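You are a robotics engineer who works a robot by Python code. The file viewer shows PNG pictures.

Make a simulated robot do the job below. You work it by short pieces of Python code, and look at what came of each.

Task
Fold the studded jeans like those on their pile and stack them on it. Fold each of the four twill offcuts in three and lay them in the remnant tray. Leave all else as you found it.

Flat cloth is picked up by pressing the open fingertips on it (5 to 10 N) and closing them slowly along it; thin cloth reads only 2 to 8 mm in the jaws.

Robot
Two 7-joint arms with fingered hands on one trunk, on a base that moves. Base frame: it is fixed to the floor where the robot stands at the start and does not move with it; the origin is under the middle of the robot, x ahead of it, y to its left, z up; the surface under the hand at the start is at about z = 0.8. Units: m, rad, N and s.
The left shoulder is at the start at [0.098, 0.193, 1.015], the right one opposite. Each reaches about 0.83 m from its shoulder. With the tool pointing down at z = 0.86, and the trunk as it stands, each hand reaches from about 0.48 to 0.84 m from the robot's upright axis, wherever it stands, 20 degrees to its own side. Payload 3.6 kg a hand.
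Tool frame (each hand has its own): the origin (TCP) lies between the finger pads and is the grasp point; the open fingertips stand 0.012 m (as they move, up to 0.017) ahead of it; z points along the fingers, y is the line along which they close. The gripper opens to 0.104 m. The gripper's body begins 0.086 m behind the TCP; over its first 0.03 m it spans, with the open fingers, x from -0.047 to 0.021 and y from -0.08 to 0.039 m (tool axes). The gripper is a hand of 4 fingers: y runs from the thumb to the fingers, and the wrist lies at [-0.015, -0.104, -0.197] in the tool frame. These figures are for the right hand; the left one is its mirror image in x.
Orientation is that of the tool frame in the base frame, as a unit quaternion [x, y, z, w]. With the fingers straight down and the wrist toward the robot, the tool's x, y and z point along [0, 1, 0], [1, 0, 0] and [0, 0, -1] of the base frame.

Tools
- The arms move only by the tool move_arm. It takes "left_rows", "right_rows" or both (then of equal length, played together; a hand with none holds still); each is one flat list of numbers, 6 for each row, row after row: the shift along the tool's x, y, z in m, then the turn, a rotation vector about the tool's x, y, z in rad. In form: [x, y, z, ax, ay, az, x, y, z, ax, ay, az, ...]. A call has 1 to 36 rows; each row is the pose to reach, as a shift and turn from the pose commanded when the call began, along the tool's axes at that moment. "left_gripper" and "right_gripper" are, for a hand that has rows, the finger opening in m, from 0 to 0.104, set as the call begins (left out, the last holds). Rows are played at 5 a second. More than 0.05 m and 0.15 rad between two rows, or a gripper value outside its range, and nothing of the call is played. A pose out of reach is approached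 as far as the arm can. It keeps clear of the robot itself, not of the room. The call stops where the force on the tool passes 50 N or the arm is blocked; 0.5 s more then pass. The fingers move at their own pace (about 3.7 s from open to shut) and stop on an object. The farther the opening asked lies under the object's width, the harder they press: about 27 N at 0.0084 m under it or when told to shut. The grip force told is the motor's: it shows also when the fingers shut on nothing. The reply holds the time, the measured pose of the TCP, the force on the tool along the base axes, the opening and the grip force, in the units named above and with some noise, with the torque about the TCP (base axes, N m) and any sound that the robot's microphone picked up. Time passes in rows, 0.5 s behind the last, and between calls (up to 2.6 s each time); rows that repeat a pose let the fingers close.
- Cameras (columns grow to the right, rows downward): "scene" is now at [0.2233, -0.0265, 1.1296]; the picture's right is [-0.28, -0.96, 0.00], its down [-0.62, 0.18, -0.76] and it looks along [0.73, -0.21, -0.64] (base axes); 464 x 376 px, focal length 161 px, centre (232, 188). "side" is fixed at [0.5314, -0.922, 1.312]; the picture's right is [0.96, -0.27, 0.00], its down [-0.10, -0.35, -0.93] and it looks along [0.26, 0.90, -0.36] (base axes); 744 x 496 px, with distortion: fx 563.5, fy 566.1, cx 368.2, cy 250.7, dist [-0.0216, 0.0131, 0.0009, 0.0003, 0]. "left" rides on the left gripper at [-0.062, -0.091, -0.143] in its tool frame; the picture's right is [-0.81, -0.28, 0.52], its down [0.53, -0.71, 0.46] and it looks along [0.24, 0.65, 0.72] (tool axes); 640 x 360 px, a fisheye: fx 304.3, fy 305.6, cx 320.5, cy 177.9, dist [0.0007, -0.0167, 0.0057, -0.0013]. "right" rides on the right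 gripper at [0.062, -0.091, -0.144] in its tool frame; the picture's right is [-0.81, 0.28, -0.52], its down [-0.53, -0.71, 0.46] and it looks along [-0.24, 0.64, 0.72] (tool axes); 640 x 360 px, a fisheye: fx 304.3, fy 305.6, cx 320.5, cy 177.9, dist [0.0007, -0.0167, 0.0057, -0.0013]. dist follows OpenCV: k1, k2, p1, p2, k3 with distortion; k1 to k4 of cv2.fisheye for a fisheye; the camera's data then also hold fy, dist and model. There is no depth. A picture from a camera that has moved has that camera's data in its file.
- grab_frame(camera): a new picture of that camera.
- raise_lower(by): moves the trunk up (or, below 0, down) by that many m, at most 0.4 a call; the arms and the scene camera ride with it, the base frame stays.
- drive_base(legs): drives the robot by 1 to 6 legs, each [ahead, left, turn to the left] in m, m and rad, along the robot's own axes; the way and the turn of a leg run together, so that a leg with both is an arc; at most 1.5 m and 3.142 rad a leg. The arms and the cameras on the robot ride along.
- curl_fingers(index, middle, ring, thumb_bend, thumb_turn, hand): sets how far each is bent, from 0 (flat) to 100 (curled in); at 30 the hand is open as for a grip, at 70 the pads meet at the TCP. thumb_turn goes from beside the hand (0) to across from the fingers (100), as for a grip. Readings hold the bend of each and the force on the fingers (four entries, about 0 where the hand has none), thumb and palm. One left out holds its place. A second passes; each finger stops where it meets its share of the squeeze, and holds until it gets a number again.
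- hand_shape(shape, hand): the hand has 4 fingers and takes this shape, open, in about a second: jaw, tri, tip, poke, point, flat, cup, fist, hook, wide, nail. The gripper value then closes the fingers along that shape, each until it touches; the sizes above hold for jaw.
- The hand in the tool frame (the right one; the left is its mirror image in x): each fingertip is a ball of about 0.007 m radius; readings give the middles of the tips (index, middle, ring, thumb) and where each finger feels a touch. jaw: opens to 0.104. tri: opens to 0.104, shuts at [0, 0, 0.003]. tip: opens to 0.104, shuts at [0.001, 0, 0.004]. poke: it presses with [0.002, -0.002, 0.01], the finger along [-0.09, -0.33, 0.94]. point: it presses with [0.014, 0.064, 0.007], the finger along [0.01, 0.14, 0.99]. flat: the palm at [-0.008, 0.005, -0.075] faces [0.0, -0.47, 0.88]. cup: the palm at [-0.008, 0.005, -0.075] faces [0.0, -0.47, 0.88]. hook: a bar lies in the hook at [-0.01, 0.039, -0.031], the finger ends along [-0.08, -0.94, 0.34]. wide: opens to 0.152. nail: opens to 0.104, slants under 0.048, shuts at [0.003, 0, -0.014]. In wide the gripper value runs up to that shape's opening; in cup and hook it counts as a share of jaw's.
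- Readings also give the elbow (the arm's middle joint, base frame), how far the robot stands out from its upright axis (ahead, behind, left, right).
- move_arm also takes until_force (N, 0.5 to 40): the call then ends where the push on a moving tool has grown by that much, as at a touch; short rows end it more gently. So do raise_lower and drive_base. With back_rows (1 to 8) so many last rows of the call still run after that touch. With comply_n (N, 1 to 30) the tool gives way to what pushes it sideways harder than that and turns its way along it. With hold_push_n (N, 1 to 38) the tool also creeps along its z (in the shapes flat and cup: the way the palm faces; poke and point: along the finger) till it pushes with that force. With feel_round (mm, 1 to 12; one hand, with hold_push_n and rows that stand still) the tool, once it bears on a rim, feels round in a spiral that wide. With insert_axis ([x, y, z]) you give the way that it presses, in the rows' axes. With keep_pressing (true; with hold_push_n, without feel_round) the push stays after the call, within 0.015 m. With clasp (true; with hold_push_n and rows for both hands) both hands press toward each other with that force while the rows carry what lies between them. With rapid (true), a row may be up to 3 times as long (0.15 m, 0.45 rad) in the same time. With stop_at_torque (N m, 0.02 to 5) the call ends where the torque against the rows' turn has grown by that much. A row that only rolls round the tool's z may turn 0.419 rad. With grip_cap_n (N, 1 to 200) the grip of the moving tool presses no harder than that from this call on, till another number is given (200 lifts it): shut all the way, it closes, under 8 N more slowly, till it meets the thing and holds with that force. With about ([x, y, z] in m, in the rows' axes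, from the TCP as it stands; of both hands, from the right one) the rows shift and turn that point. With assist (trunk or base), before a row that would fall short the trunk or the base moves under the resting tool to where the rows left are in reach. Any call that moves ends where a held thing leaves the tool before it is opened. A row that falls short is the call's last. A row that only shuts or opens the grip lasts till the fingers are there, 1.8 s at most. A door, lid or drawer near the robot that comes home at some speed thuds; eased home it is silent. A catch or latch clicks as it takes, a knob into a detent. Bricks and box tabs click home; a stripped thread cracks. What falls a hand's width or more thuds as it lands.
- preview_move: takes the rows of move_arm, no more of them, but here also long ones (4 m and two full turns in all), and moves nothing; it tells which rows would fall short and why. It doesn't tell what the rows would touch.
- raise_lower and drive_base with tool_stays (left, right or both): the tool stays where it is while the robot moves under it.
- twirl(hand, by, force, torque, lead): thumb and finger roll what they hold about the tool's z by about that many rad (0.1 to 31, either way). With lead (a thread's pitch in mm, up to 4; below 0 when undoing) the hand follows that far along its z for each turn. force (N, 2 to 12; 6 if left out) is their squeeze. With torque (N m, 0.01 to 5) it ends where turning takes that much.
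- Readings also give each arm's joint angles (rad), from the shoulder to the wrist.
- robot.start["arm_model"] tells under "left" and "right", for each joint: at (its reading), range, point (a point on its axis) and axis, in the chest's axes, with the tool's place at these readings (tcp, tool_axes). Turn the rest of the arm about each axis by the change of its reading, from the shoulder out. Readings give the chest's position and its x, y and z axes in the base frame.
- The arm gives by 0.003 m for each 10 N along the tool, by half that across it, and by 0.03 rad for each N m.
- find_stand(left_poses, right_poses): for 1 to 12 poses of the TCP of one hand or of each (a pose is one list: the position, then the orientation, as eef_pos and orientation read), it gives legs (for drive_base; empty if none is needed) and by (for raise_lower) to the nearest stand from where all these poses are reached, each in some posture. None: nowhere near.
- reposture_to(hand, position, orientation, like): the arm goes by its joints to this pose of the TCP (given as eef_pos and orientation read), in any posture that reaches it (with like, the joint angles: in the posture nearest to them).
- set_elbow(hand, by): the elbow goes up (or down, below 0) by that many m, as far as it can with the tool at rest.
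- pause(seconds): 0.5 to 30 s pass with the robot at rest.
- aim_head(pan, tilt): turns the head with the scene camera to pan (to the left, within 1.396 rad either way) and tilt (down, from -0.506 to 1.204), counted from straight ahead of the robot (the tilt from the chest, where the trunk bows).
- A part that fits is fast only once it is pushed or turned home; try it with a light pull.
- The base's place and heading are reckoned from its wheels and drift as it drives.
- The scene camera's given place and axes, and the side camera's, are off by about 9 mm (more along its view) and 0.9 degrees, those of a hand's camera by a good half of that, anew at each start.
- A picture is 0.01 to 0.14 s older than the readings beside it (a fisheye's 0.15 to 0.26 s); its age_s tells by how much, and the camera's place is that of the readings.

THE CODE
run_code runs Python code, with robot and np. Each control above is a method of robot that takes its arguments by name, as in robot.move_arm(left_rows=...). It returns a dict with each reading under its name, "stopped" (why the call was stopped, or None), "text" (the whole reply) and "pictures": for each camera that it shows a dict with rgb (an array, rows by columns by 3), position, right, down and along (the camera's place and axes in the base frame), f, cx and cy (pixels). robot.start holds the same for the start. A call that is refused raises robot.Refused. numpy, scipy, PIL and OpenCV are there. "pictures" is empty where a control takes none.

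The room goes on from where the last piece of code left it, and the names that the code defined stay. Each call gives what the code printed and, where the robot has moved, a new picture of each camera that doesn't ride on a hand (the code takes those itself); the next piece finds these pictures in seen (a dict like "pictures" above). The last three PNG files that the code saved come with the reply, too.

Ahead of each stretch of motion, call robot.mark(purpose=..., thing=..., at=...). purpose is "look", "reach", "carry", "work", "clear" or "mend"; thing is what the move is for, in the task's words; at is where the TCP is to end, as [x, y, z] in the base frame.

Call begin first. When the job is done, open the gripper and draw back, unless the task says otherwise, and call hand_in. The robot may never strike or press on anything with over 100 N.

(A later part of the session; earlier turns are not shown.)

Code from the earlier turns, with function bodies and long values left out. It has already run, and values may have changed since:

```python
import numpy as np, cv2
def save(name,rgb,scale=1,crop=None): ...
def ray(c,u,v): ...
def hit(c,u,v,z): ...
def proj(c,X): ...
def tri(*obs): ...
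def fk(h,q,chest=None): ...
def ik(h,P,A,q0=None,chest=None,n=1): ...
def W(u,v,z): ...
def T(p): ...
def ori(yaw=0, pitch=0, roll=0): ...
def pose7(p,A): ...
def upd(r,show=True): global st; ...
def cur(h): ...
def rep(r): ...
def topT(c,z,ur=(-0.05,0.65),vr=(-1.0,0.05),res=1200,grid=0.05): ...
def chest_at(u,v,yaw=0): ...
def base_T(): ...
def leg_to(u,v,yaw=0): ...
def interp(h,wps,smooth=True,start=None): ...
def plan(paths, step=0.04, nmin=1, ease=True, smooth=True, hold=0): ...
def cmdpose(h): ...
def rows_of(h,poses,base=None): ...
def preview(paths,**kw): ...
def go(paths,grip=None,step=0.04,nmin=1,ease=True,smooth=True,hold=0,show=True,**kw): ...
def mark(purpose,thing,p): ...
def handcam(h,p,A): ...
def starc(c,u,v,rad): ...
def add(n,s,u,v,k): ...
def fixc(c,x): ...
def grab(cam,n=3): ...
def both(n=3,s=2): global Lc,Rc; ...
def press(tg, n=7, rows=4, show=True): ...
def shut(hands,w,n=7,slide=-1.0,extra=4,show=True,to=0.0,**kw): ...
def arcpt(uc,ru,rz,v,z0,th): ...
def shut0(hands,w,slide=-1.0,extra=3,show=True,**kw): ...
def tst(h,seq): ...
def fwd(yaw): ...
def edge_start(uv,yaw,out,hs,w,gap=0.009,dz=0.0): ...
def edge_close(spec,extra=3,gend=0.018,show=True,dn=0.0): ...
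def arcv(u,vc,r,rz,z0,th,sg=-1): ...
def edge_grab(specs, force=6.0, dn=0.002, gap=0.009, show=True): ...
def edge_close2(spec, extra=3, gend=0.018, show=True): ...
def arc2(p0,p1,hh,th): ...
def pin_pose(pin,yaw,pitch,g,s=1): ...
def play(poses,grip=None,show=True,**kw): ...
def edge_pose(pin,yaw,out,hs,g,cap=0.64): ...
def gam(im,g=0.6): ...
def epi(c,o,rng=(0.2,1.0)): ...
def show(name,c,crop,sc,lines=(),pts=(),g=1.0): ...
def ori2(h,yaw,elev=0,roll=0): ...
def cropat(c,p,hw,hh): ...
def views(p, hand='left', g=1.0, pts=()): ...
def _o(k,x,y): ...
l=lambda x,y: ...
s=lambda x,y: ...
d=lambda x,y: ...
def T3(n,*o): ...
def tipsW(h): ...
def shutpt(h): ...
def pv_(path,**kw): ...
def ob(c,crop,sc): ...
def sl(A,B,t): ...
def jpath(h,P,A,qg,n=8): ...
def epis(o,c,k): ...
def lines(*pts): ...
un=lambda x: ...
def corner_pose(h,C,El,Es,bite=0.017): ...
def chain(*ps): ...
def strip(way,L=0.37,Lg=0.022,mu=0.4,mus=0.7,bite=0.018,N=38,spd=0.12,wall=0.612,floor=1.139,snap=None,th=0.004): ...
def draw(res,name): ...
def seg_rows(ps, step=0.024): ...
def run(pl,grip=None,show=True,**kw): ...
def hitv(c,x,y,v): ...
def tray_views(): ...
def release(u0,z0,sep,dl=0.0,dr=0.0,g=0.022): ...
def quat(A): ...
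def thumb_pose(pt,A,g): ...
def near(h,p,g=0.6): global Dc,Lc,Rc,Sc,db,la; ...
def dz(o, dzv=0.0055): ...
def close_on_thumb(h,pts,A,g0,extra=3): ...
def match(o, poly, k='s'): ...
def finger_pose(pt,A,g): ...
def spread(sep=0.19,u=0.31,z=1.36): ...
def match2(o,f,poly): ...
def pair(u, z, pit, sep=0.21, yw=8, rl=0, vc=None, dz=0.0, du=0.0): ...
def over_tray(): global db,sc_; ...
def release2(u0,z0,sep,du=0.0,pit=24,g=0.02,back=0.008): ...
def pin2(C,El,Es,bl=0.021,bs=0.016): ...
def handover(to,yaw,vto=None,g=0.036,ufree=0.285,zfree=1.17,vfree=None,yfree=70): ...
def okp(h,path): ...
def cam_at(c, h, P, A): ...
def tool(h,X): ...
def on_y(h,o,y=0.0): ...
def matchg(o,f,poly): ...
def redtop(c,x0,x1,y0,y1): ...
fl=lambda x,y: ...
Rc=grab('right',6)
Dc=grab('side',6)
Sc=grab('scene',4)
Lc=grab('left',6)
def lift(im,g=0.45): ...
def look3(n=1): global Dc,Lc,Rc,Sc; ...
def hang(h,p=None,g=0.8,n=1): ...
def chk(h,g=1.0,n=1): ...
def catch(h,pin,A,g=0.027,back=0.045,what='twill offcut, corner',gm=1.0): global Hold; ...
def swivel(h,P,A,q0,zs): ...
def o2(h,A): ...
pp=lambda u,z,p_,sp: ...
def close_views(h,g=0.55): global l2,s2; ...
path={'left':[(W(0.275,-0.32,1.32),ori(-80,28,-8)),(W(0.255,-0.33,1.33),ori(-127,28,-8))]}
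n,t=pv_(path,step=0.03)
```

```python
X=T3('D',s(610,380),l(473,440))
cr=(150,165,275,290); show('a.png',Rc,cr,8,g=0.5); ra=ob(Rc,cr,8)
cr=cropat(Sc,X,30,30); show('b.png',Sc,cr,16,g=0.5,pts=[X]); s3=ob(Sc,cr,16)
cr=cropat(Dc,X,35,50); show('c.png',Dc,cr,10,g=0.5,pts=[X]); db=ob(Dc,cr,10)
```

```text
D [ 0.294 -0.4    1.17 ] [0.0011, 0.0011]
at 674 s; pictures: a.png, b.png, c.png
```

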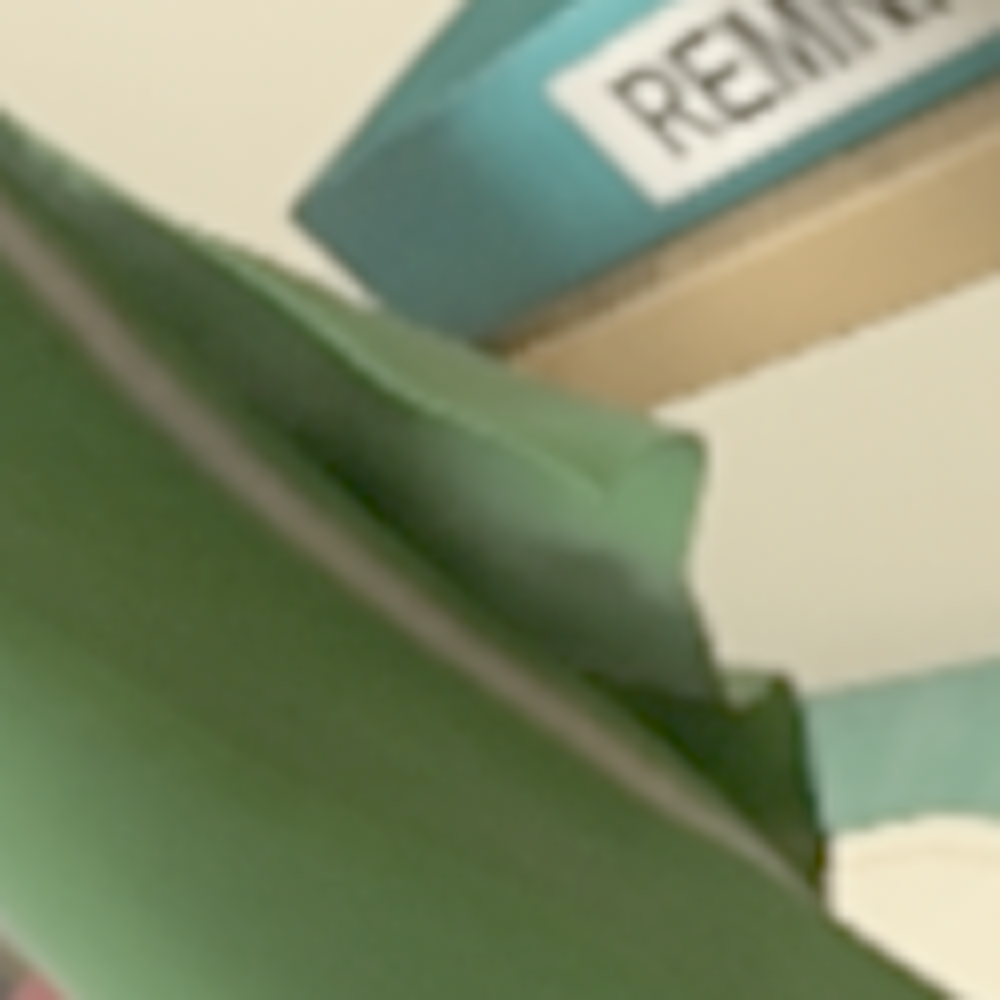

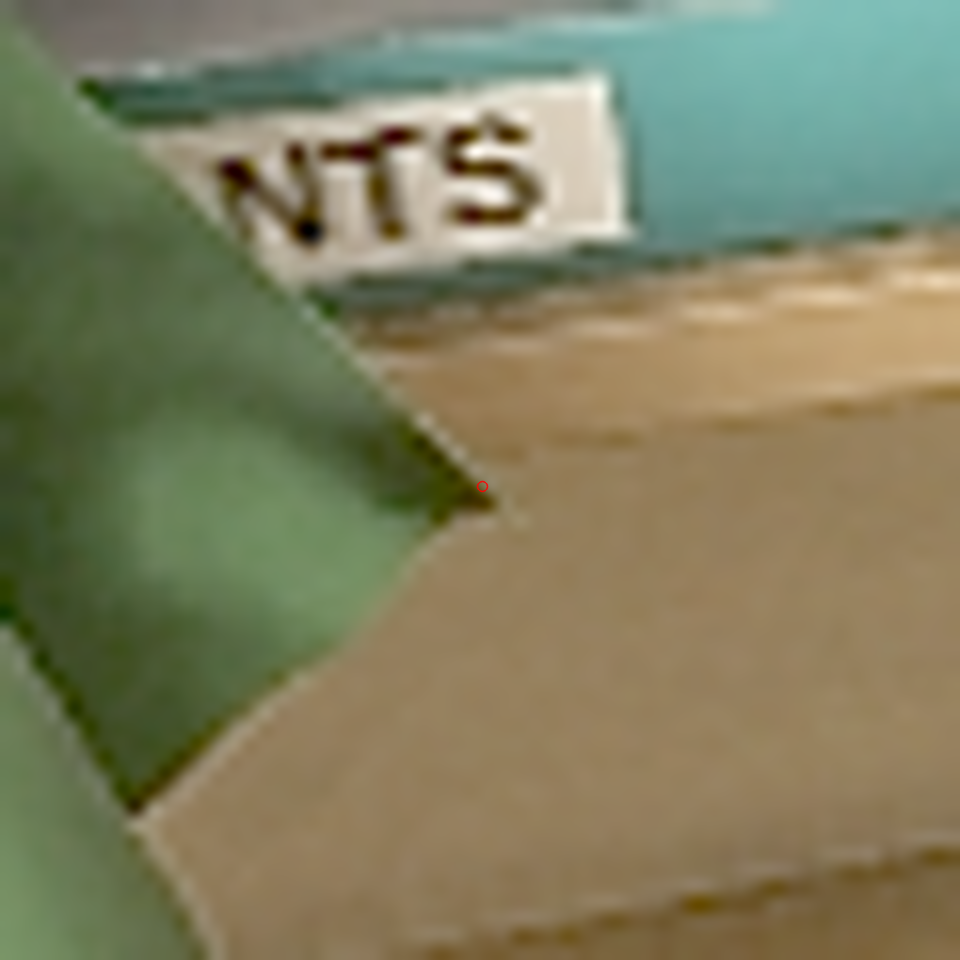

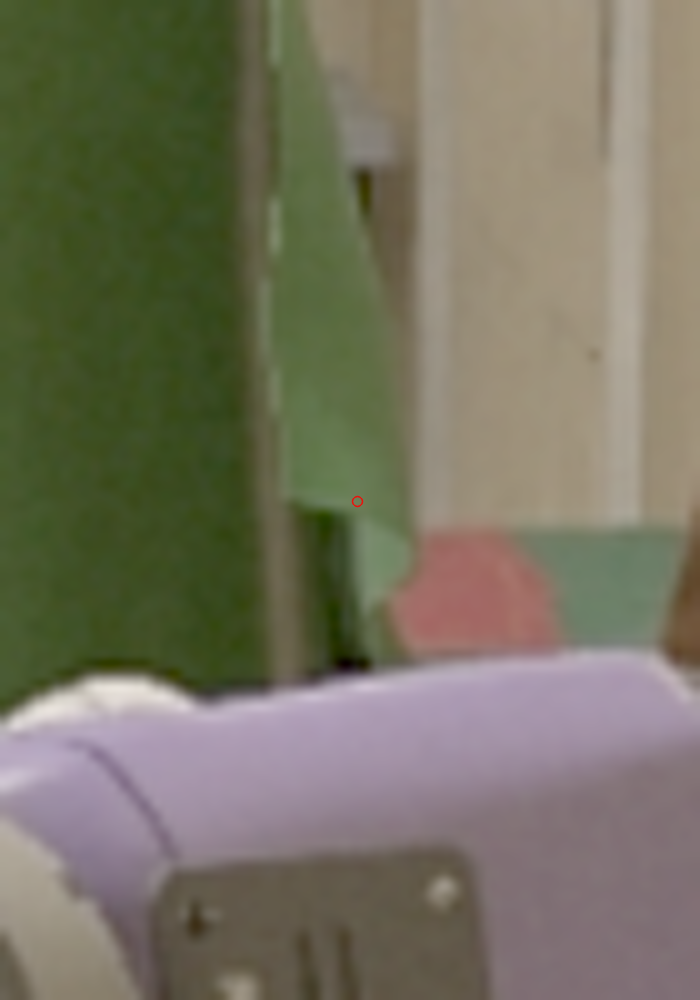

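```python
D_=T3('D',s3(520,520),ra(608,492),db(285,500))
print('short'); ES=[matchg(s3(*q),ra,[(608,492),(420,405),(320,330),(220,260),(100,185)]) for q in ((420,410),(300,290),(160,155))]
print('long'); EL=[matchg(s3(*q),ra,[(608,492),(650,450),(690,438),(703,465),(685,570),(725,700)]) for q in ((455,520),(410,565),(340,650),(240,730),(140,820))]
print('stripe edge in front')
for q in ((250,470),(450,660),(640,780)): matchg(ra(*q),d,[(432,200),(422,240),(424,330),(428,430),(434,530),(440,760)])
pin,a,b,n=pin2(D_,EL[2],ES[1],0.022,0.020)
```

```text
D [ 0.282 -0.403  1.173] [0.001, 0.0029, 0.0022]
short
[ 0.28  -0.394  1.192] 0.0 [449. 418.]
[ 0.281 -0.383  1.21 ] 0.0 [298. 315.]
[ 0.282 -0.371  1.229] 0.0 [147. 214.]
long
[ 0.294 -0.395  1.166] 0.0 [701. 476.]
[ 0.292 -0.388  1.161] 0.0 [692. 527.]
[ 0.29  -0.376  1.151] 0.0001 [698. 612.]
[ 0.293 -0.36   1.138] 0.0001 [717. 674.]
[ 0.296 -0.343  1.126] 0.0029 [725. 700.]
stripe edge in front
[ 0.29  -0.312  1.193] 0.0 [426. 386.]
[ 0.293 -0.3    1.151] 0.0001 [431. 474.]
[ 0.293 -0.313  1.122] 0.0003 [434. 542.]
long [ 0.22  0.75 -0.63] short [-0.03  0.47  0.88] n [ 0.98 -0.18  0.13] pin [ 0.286 -0.377  1.18 ]
at 674 s; pictures: none, as the robot has not moved
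```

```python
for q in ((378,150),(366,230),(364,290)): matchg(s(*q),d,[(455,120),(432,200),(422,240),(424,330),(428,430),(434,530)])
pinD=W(0.2875,-0.376,1.180); AD=ori2('right',83,-34,4)
catch('right',pinD,AD,g=0.032,back=0.05,what='green twill offcut, corner',gm=0.55)
```

```text
[ 0.286 -0.349  1.261] 0.0 [424. 233.]
[ 0.287 -0.339  1.238] 0.0 [423. 287.]
[ 0.287 -0.332  1.219] 0.0001 [424. 332.]
every row is in reach
t 676.0 stopped: None
  left uvz [ 0.255 -0.33   1.33 ] F [-0.6, 0.4, 0.8] w 0.0 g 27.2 q [2.07, 0.32, -1.03, 0.9, 2.6, -1.97, -0.99] elb [ 0.17 -0.1   1.31]
  right uvz [ 0.287 -0.379  1.183] F [0.1, -0.6, -0.4] w 0.0326 g 0.1 q [1.63, 0.97, -1.14, 2.33, 0.86, -0.89, 1.92] elb [ 0.07 -0.81  1.2 ]
   ["right joints allow a turn about the tool's z of: [1.745, -6.283]"]
  err right [0.0003 0.0002 0.0006] 0.004
at 676 s; pictures: scene, side, a.png, b.png, c.png
```

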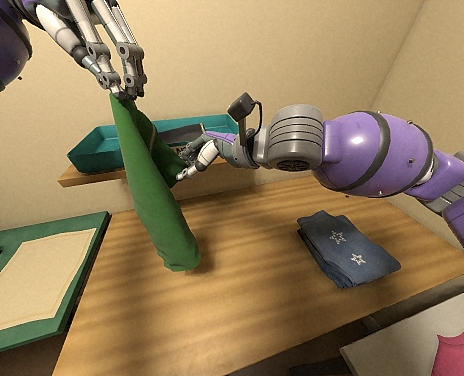

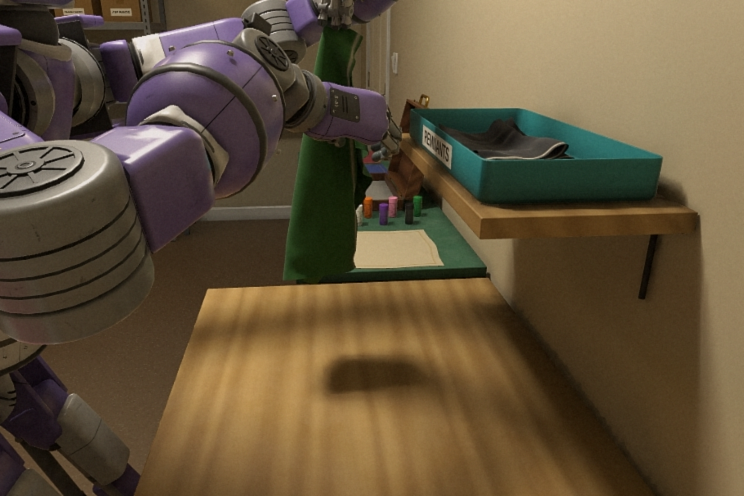

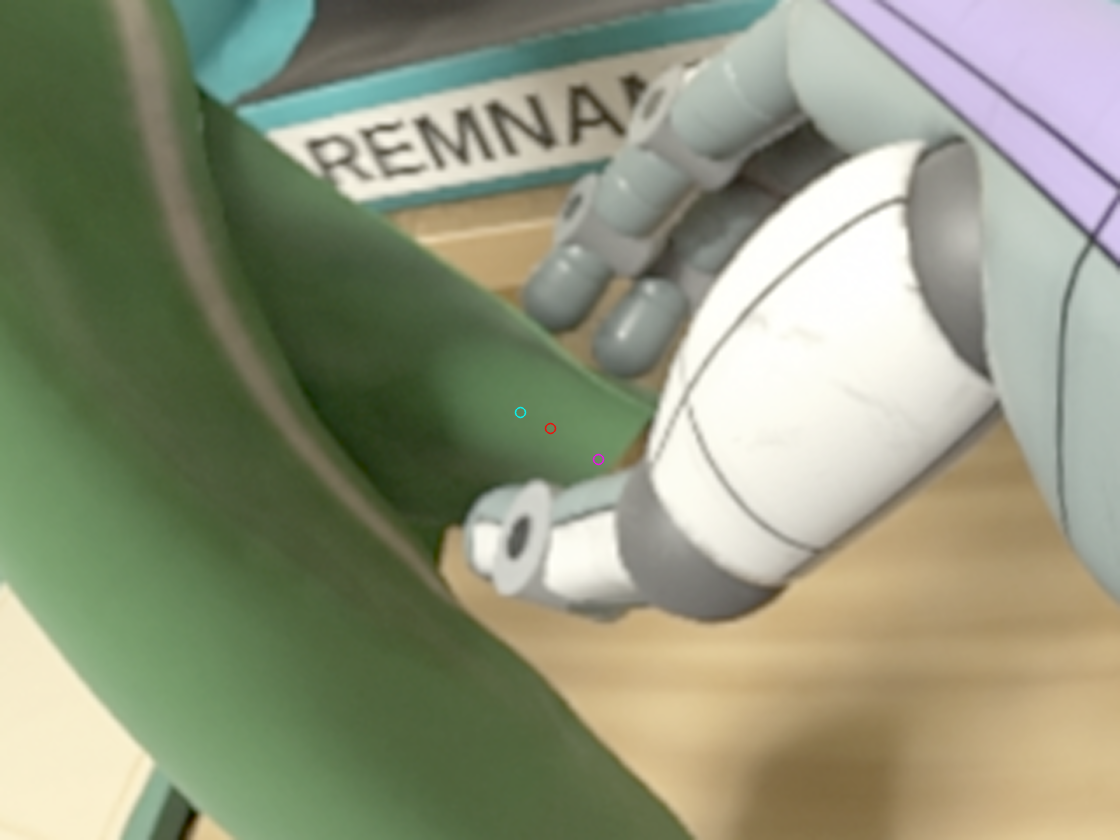

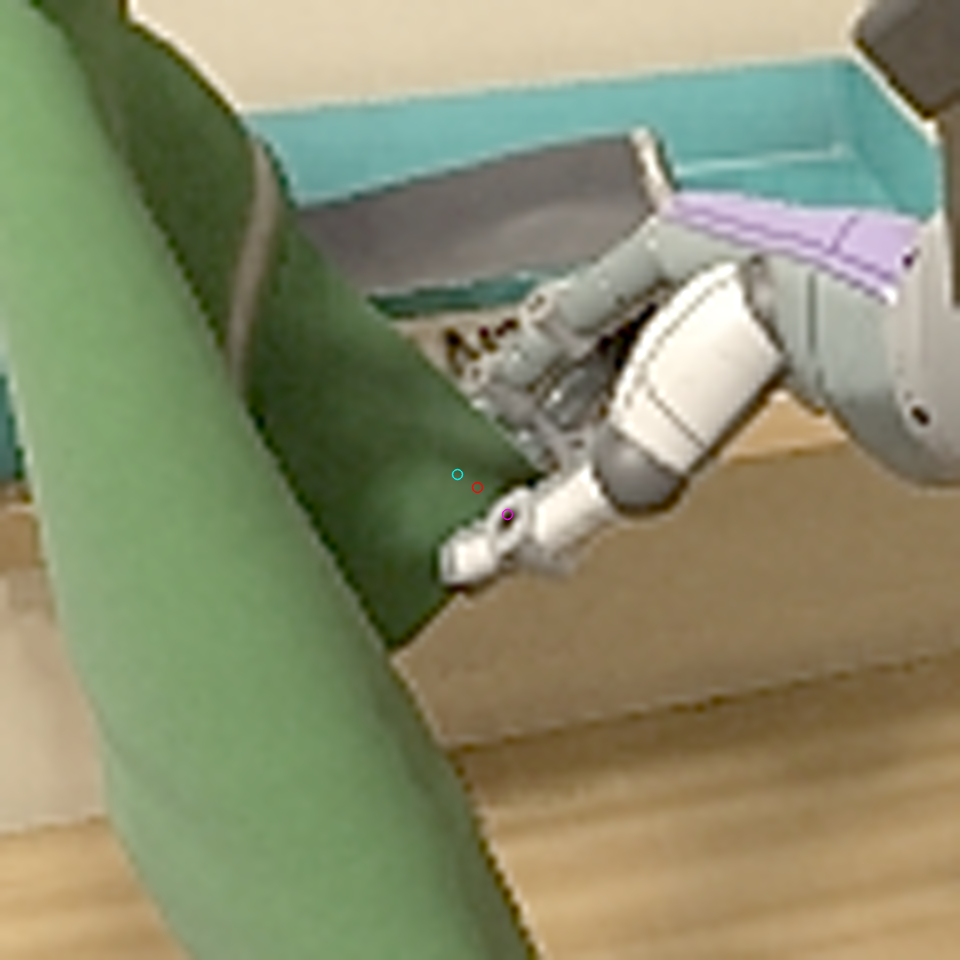

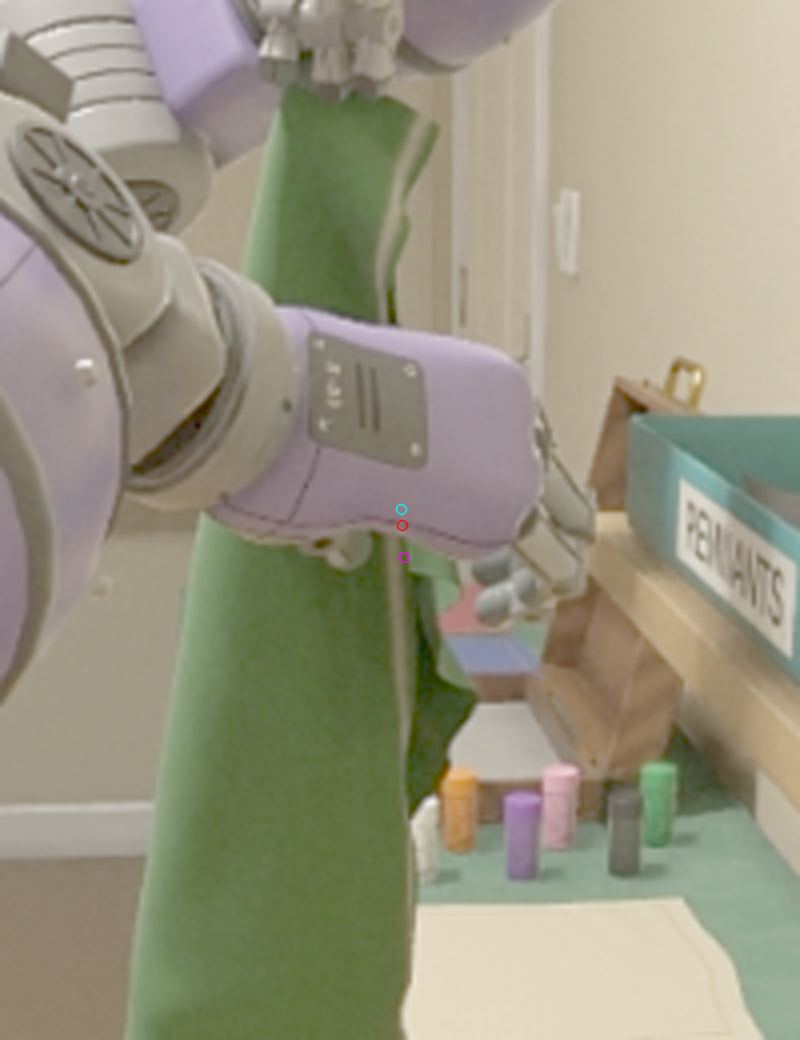

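```python
close_views('right')
```

```text
at 676 s; pictures: a.png, c.png, b.png
```

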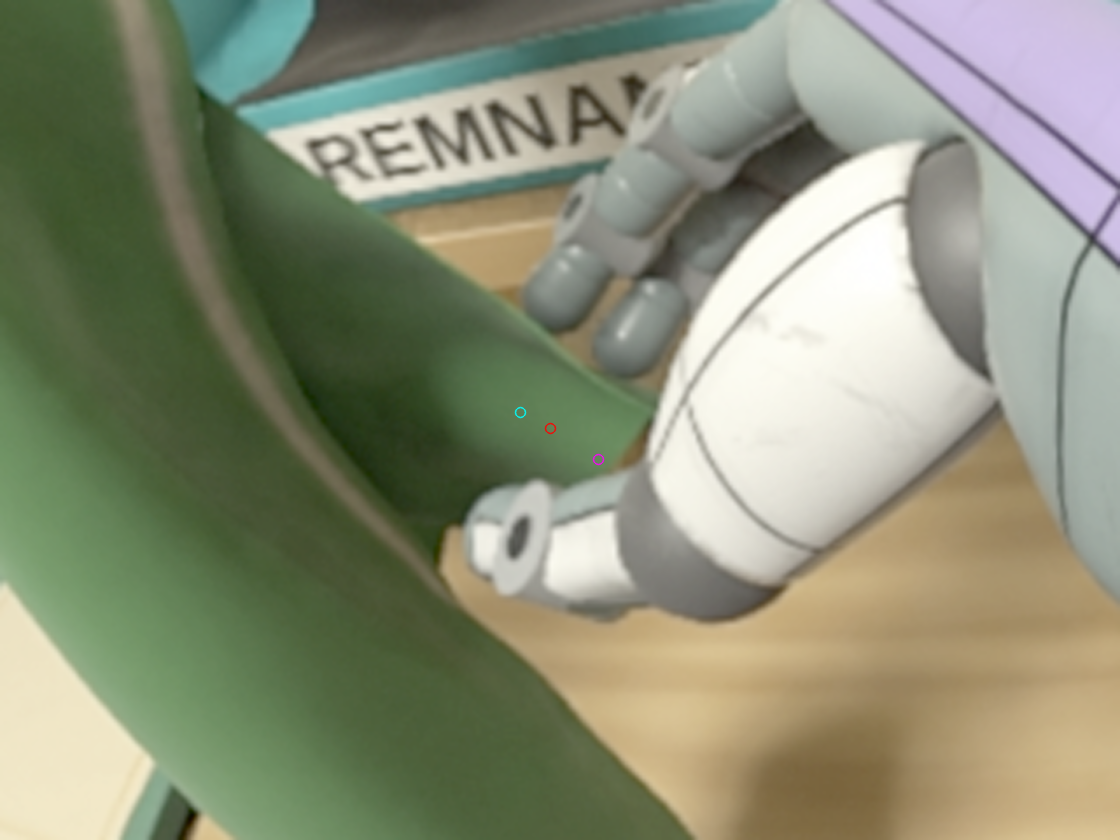

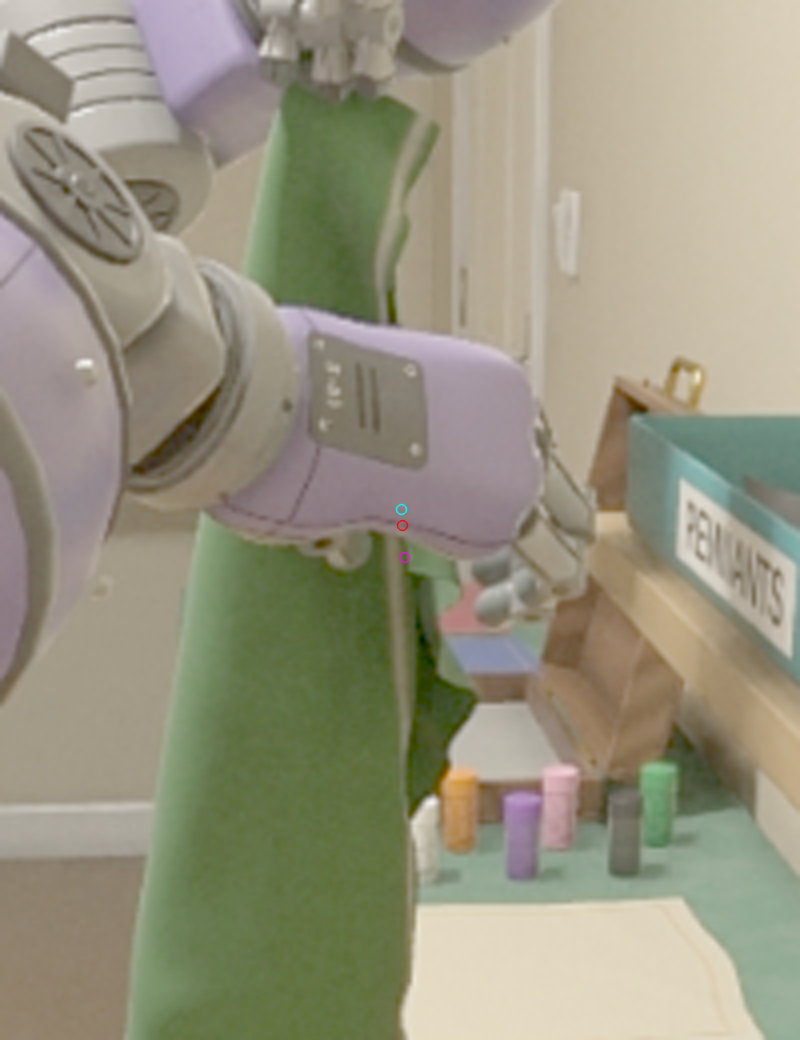

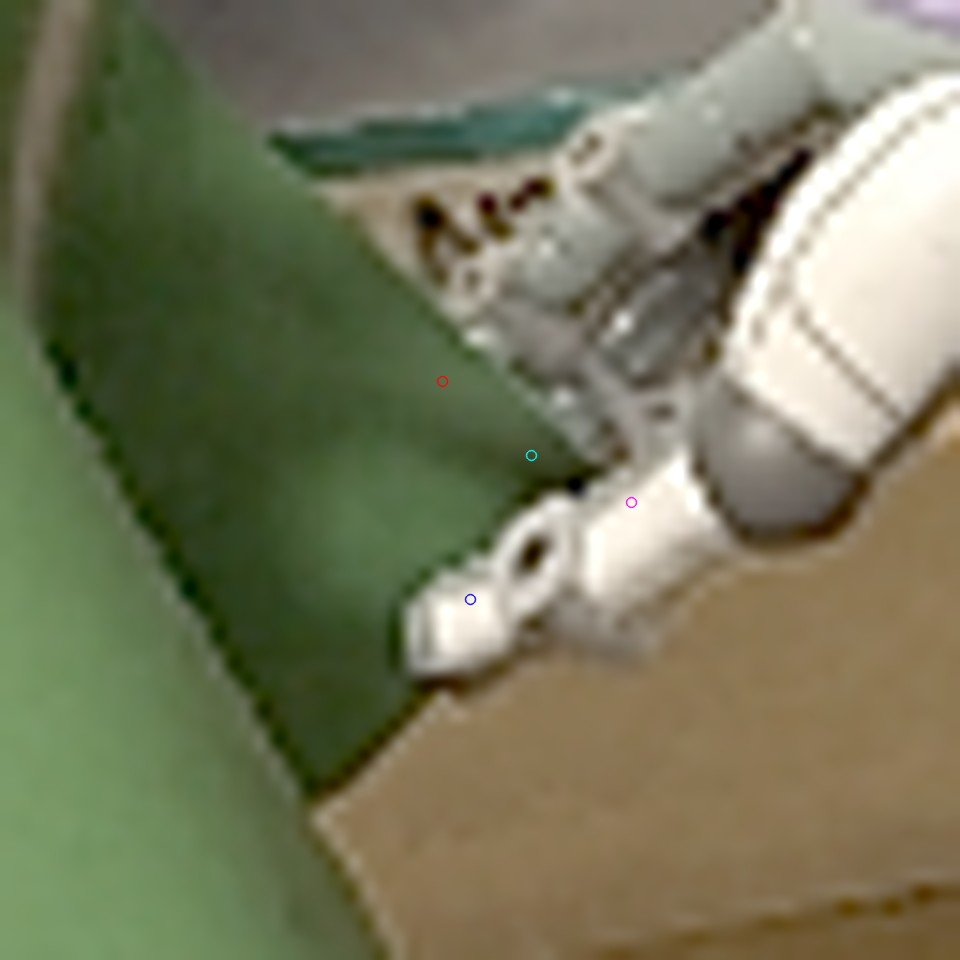

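```python
print(tool('right',D_).round(4),[tool('right',x).round(3) for x in ES[:2]+EL[:3]])
p,A=cur('right'); tg=p+A@np.array([0.0,0.002,0.002])
mark('reach','green twill offcut, corner',tg)
run({'right':[(tg,A)]*8},grip={'right':0.0})
close_views('right')
```

```text
[-0.0212 -0.0035 -0.015 ] [array([-0.   , -0.006, -0.018]), array([ 0.021, -0.004, -0.019]), array([-0.023,  0.007, -0.003]), array([-0.023,  0.004,  0.005]), array([-0.025,  0.001,  0.02 ])]
t 678.1 stopped: None
  left uvz [ 0.255 -0.33   1.33 ] F [-0.6, 0.5, 0.9] w 0.0 g 26.6 q [2.07, 0.32, -1.03, 0.9, 2.6, -1.97, -0.99] elb [ 0.17 -0.1   1.31]
  right uvz [ 0.289 -0.377  1.182] F [0.4, -0.7, -0.4] w 0.0 g 26.9 q [1.62, 0.96, -1.14, 2.33, 0.85, -0.89, 1.92] elb [ 0.07 -0.8   1.2 ]
   ['left_mean force: [-0.64, 0.53, 0.83]', 'right_mean force: [0.31, -0.61, -0.52]', "right joints allow a turn about the tool's z of: [1.745, -6.283]"]
at 679 s; pictures: scene, side, a.png, c.png, b.png
```

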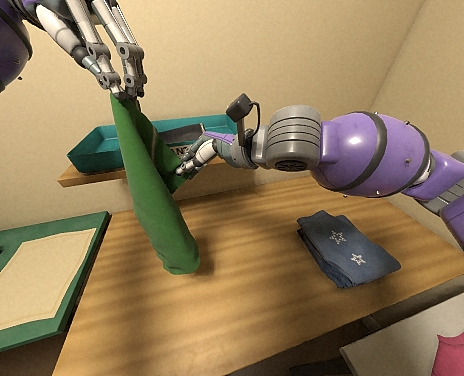

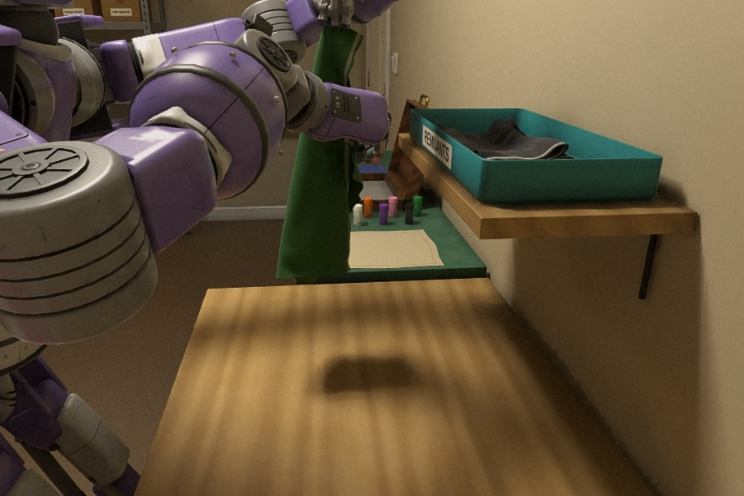

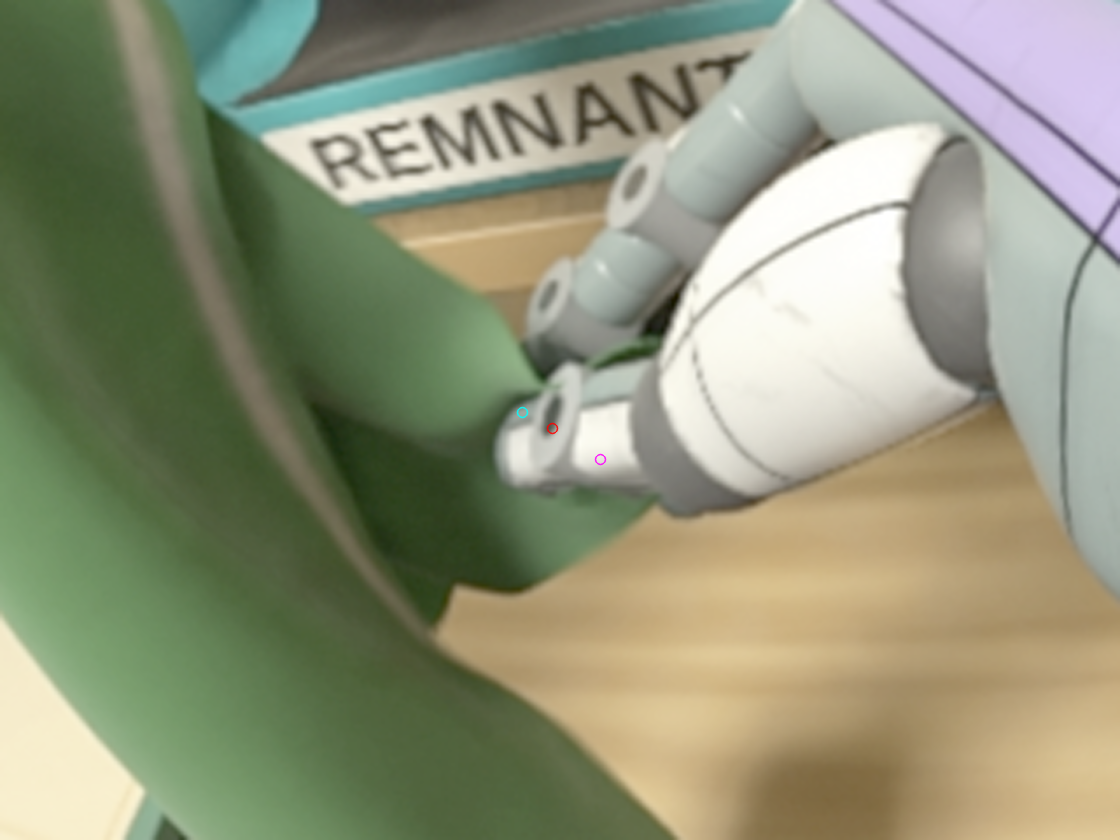

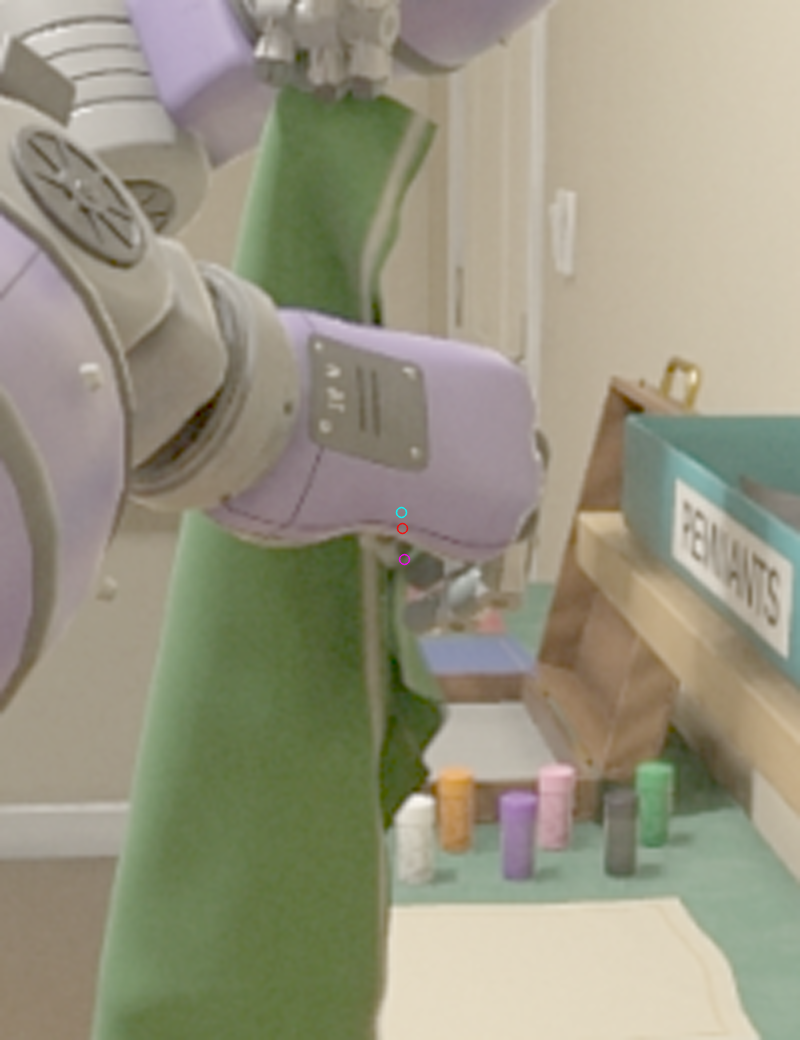

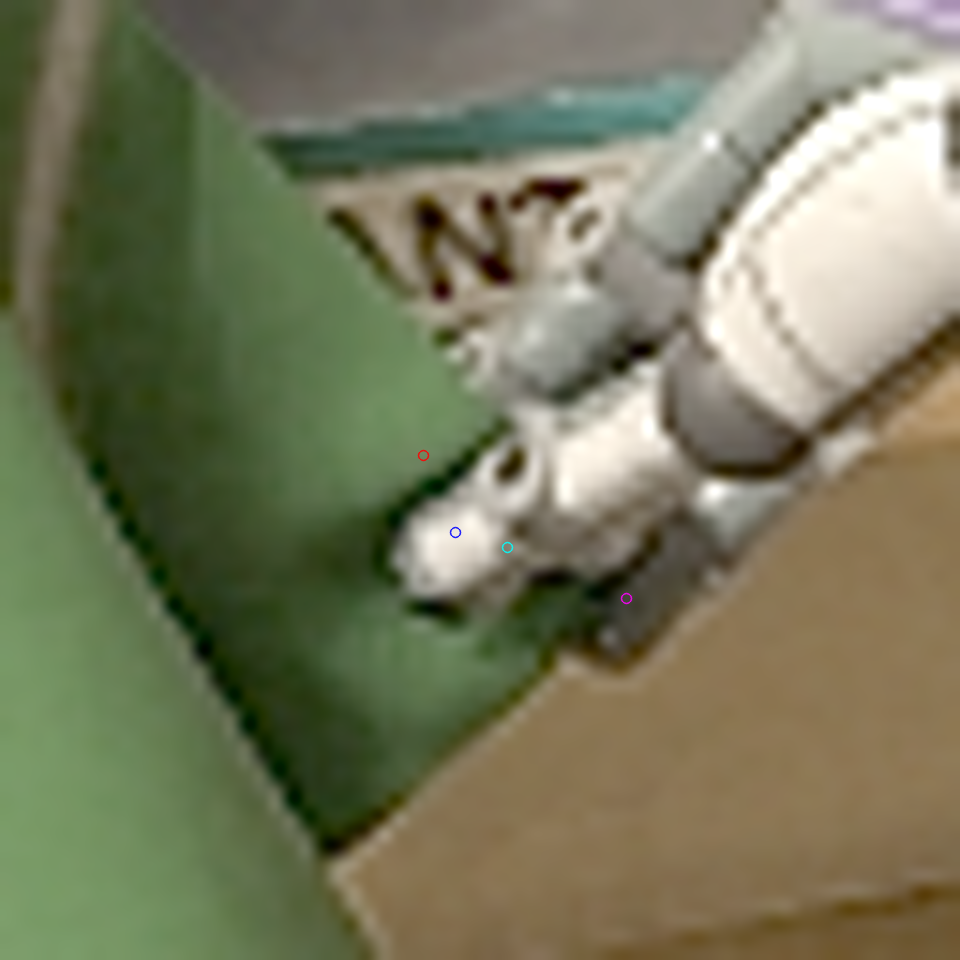

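```python
AL0=cur('left')[1]; AR0=cur('right')[1]
AL1=ori(-112,30,-8); AR1=ori(88,24,8)
path={'left':[(W(0.258,-0.305,1.315),sl(AL0,AL1,0.3)),(W(0.26,-0.297,1.27),sl(AL0,AL1,0.6)),(W(0.265,-0.315,1.22),AL1)],
      'right':[(W(0.295,-0.415,1.215),sl(AR0,AR1,0.25)),(W(0.305,-0.44,1.27),sl(AR0,AR1,0.6)),(W(0.312,-0.415,1.32),AR1)]}
print(pv_(path,step=0.03)); pl=plan(path,step=0.03)
print(np.round([np.linalg.norm(a[0]-b[0]) for a,b in zip(pl['left'],pl['right'])],3))
for h in ('left','right'):
    q=None
    for P_,A_ in pl[h][::4]+[pl[h][-1]]:
        q,e=ik(h,P_,A_,q); pts=fk(h,q)[2]; print(h,T(P_).round(3),'elb',T(pts[3]).round(2),'wr',T(pts[5]).round(2),q.round(2),round(e,4))
```

```text
(18, 'every row is in reach')
[0.158 0.157 0.156 0.155 0.153 0.15  0.149 0.148 0.149 0.15  0.15  0.15
 0.15  0.149 0.149 0.149 0.149 0.149]
left [ 0.256 -0.327  1.329] elb [ 0.17 -0.1   1.31] wr [ 0.4  -0.2   1.45] [ 2.07  0.33 -1.03  0.91  2.6  -1.97 -0.99] 0.0
left [ 0.258 -0.305  1.314] elb [ 0.16 -0.07  1.29] wr [ 0.39 -0.17  1.43] [ 2.02  0.44 -1.02  1.02  2.59 -1.91 -0.97] 0.0
left [ 0.259 -0.298  1.284] elb [ 0.16 -0.05  1.27] wr [ 0.39 -0.16  1.4 ] [ 1.94  0.51 -1.02  1.14  2.57 -1.83 -0.99] 0.0
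left [ 0.261 -0.299  1.253] elb [ 0.15 -0.03  1.25] wr [ 0.38 -0.15  1.37] [ 1.86  0.57 -1.03  1.24  2.54 -1.73 -1.  ] 0.0
left [ 0.265 -0.313  1.223] elb [ 0.14 -0.02  1.23] wr [ 0.37 -0.16  1.34] [ 1.8   0.6  -1.04  1.32  2.5  -1.62 -1.01] 0.0
left [ 0.265 -0.315  1.22 ] elb [ 0.14 -0.02  1.23] wr [ 0.37 -0.16  1.34] [ 1.79  0.6  -1.04  1.32  2.5  -1.61 -1.01] 0.0
right [ 0.29  -0.382  1.185] elb [ 0.07 -0.81  1.2 ] wr [ 0.17 -0.55  1.27] [ 1.64  0.99 -1.14  2.31  0.9  -0.84  1.84] 0.0
right [ 0.295 -0.416  1.217] elb [ 0.05 -0.82  1.21] wr [ 0.21 -0.6   1.3 ] [ 1.6   1.05 -0.99  2.12  1.52 -0.7   0.96] 0.0
right [ 0.302 -0.437  1.255] elb [ 0.07 -0.8   1.2 ] wr [ 0.26 -0.64  1.35] [ 1.59  0.93 -0.78  1.86  1.93 -0.96  0.26] 0.0
right [ 0.308 -0.437  1.289] elb [ 0.12 -0.76  1.22] wr [ 0.31 -0.63  1.4 ] [ 1.72  0.74 -0.74  1.58  2.07 -1.27 -0.16] 0.0
right [ 0.312 -0.418  1.317] elb [ 0.15 -0.7   1.26] wr [ 0.34 -0.6   1.45] [ 1.88  0.53 -0.75  1.3   2.11 -1.54 -0.49] 0.0
right [ 0.312 -0.415  1.32 ] elb [ 0.16 -0.7   1.26] wr [ 0.35 -0.59  1.45] [ 1.9   0.51 -0.76  1.27  2.11 -1.57 -0.53] 0.0
at 681 s; pictures: scene, side
```

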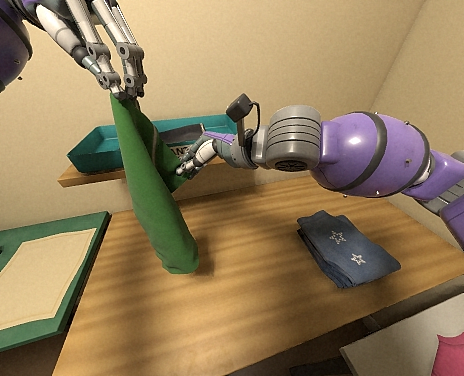

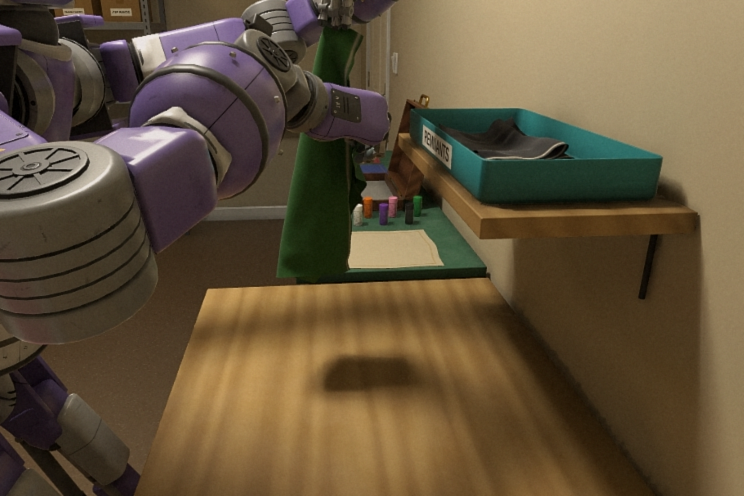

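```python
mark('mend','green twill offcut, hand over',path['right'][-1][0]); r=go(path,step=0.03)
look3(2); save('a.png',gam(Lc['rgb'],0.6),2); show('b.png',Sc,(90,50,270,290),4.5,g=0.55)
```

```text
t 684.9 stopped: None
  left uvz [ 0.266 -0.315  1.222] F [-0.1, -3.3, 6.3] w 0.0 g 27.6 q [1.8, 0.61, -1.06, 1.32, 2.51, -1.6, -1.03] elb [ 0.14 -0.02  1.23]
  right uvz [ 0.312 -0.413  1.317] F [-0.4, 4.1, -6.0] w 0.0 g 26.7 q [1.97, 0.56, -0.91, 1.27, 2.21, -1.49, -0.58] elb [ 0.15 -0.71  1.28]
   ["left joints allow a turn about the tool's z of: [0.698, -4.014]", "right joints allow a turn about the tool's z of: [3.142, -0.698]"]
  err left [ 0.0008 -0.0005  0.0021] 0.009
  err right [ 0.0004  0.0016 -0.0026] 0.005
at 685 s; pictures: scene, side, a.png, b.png
```

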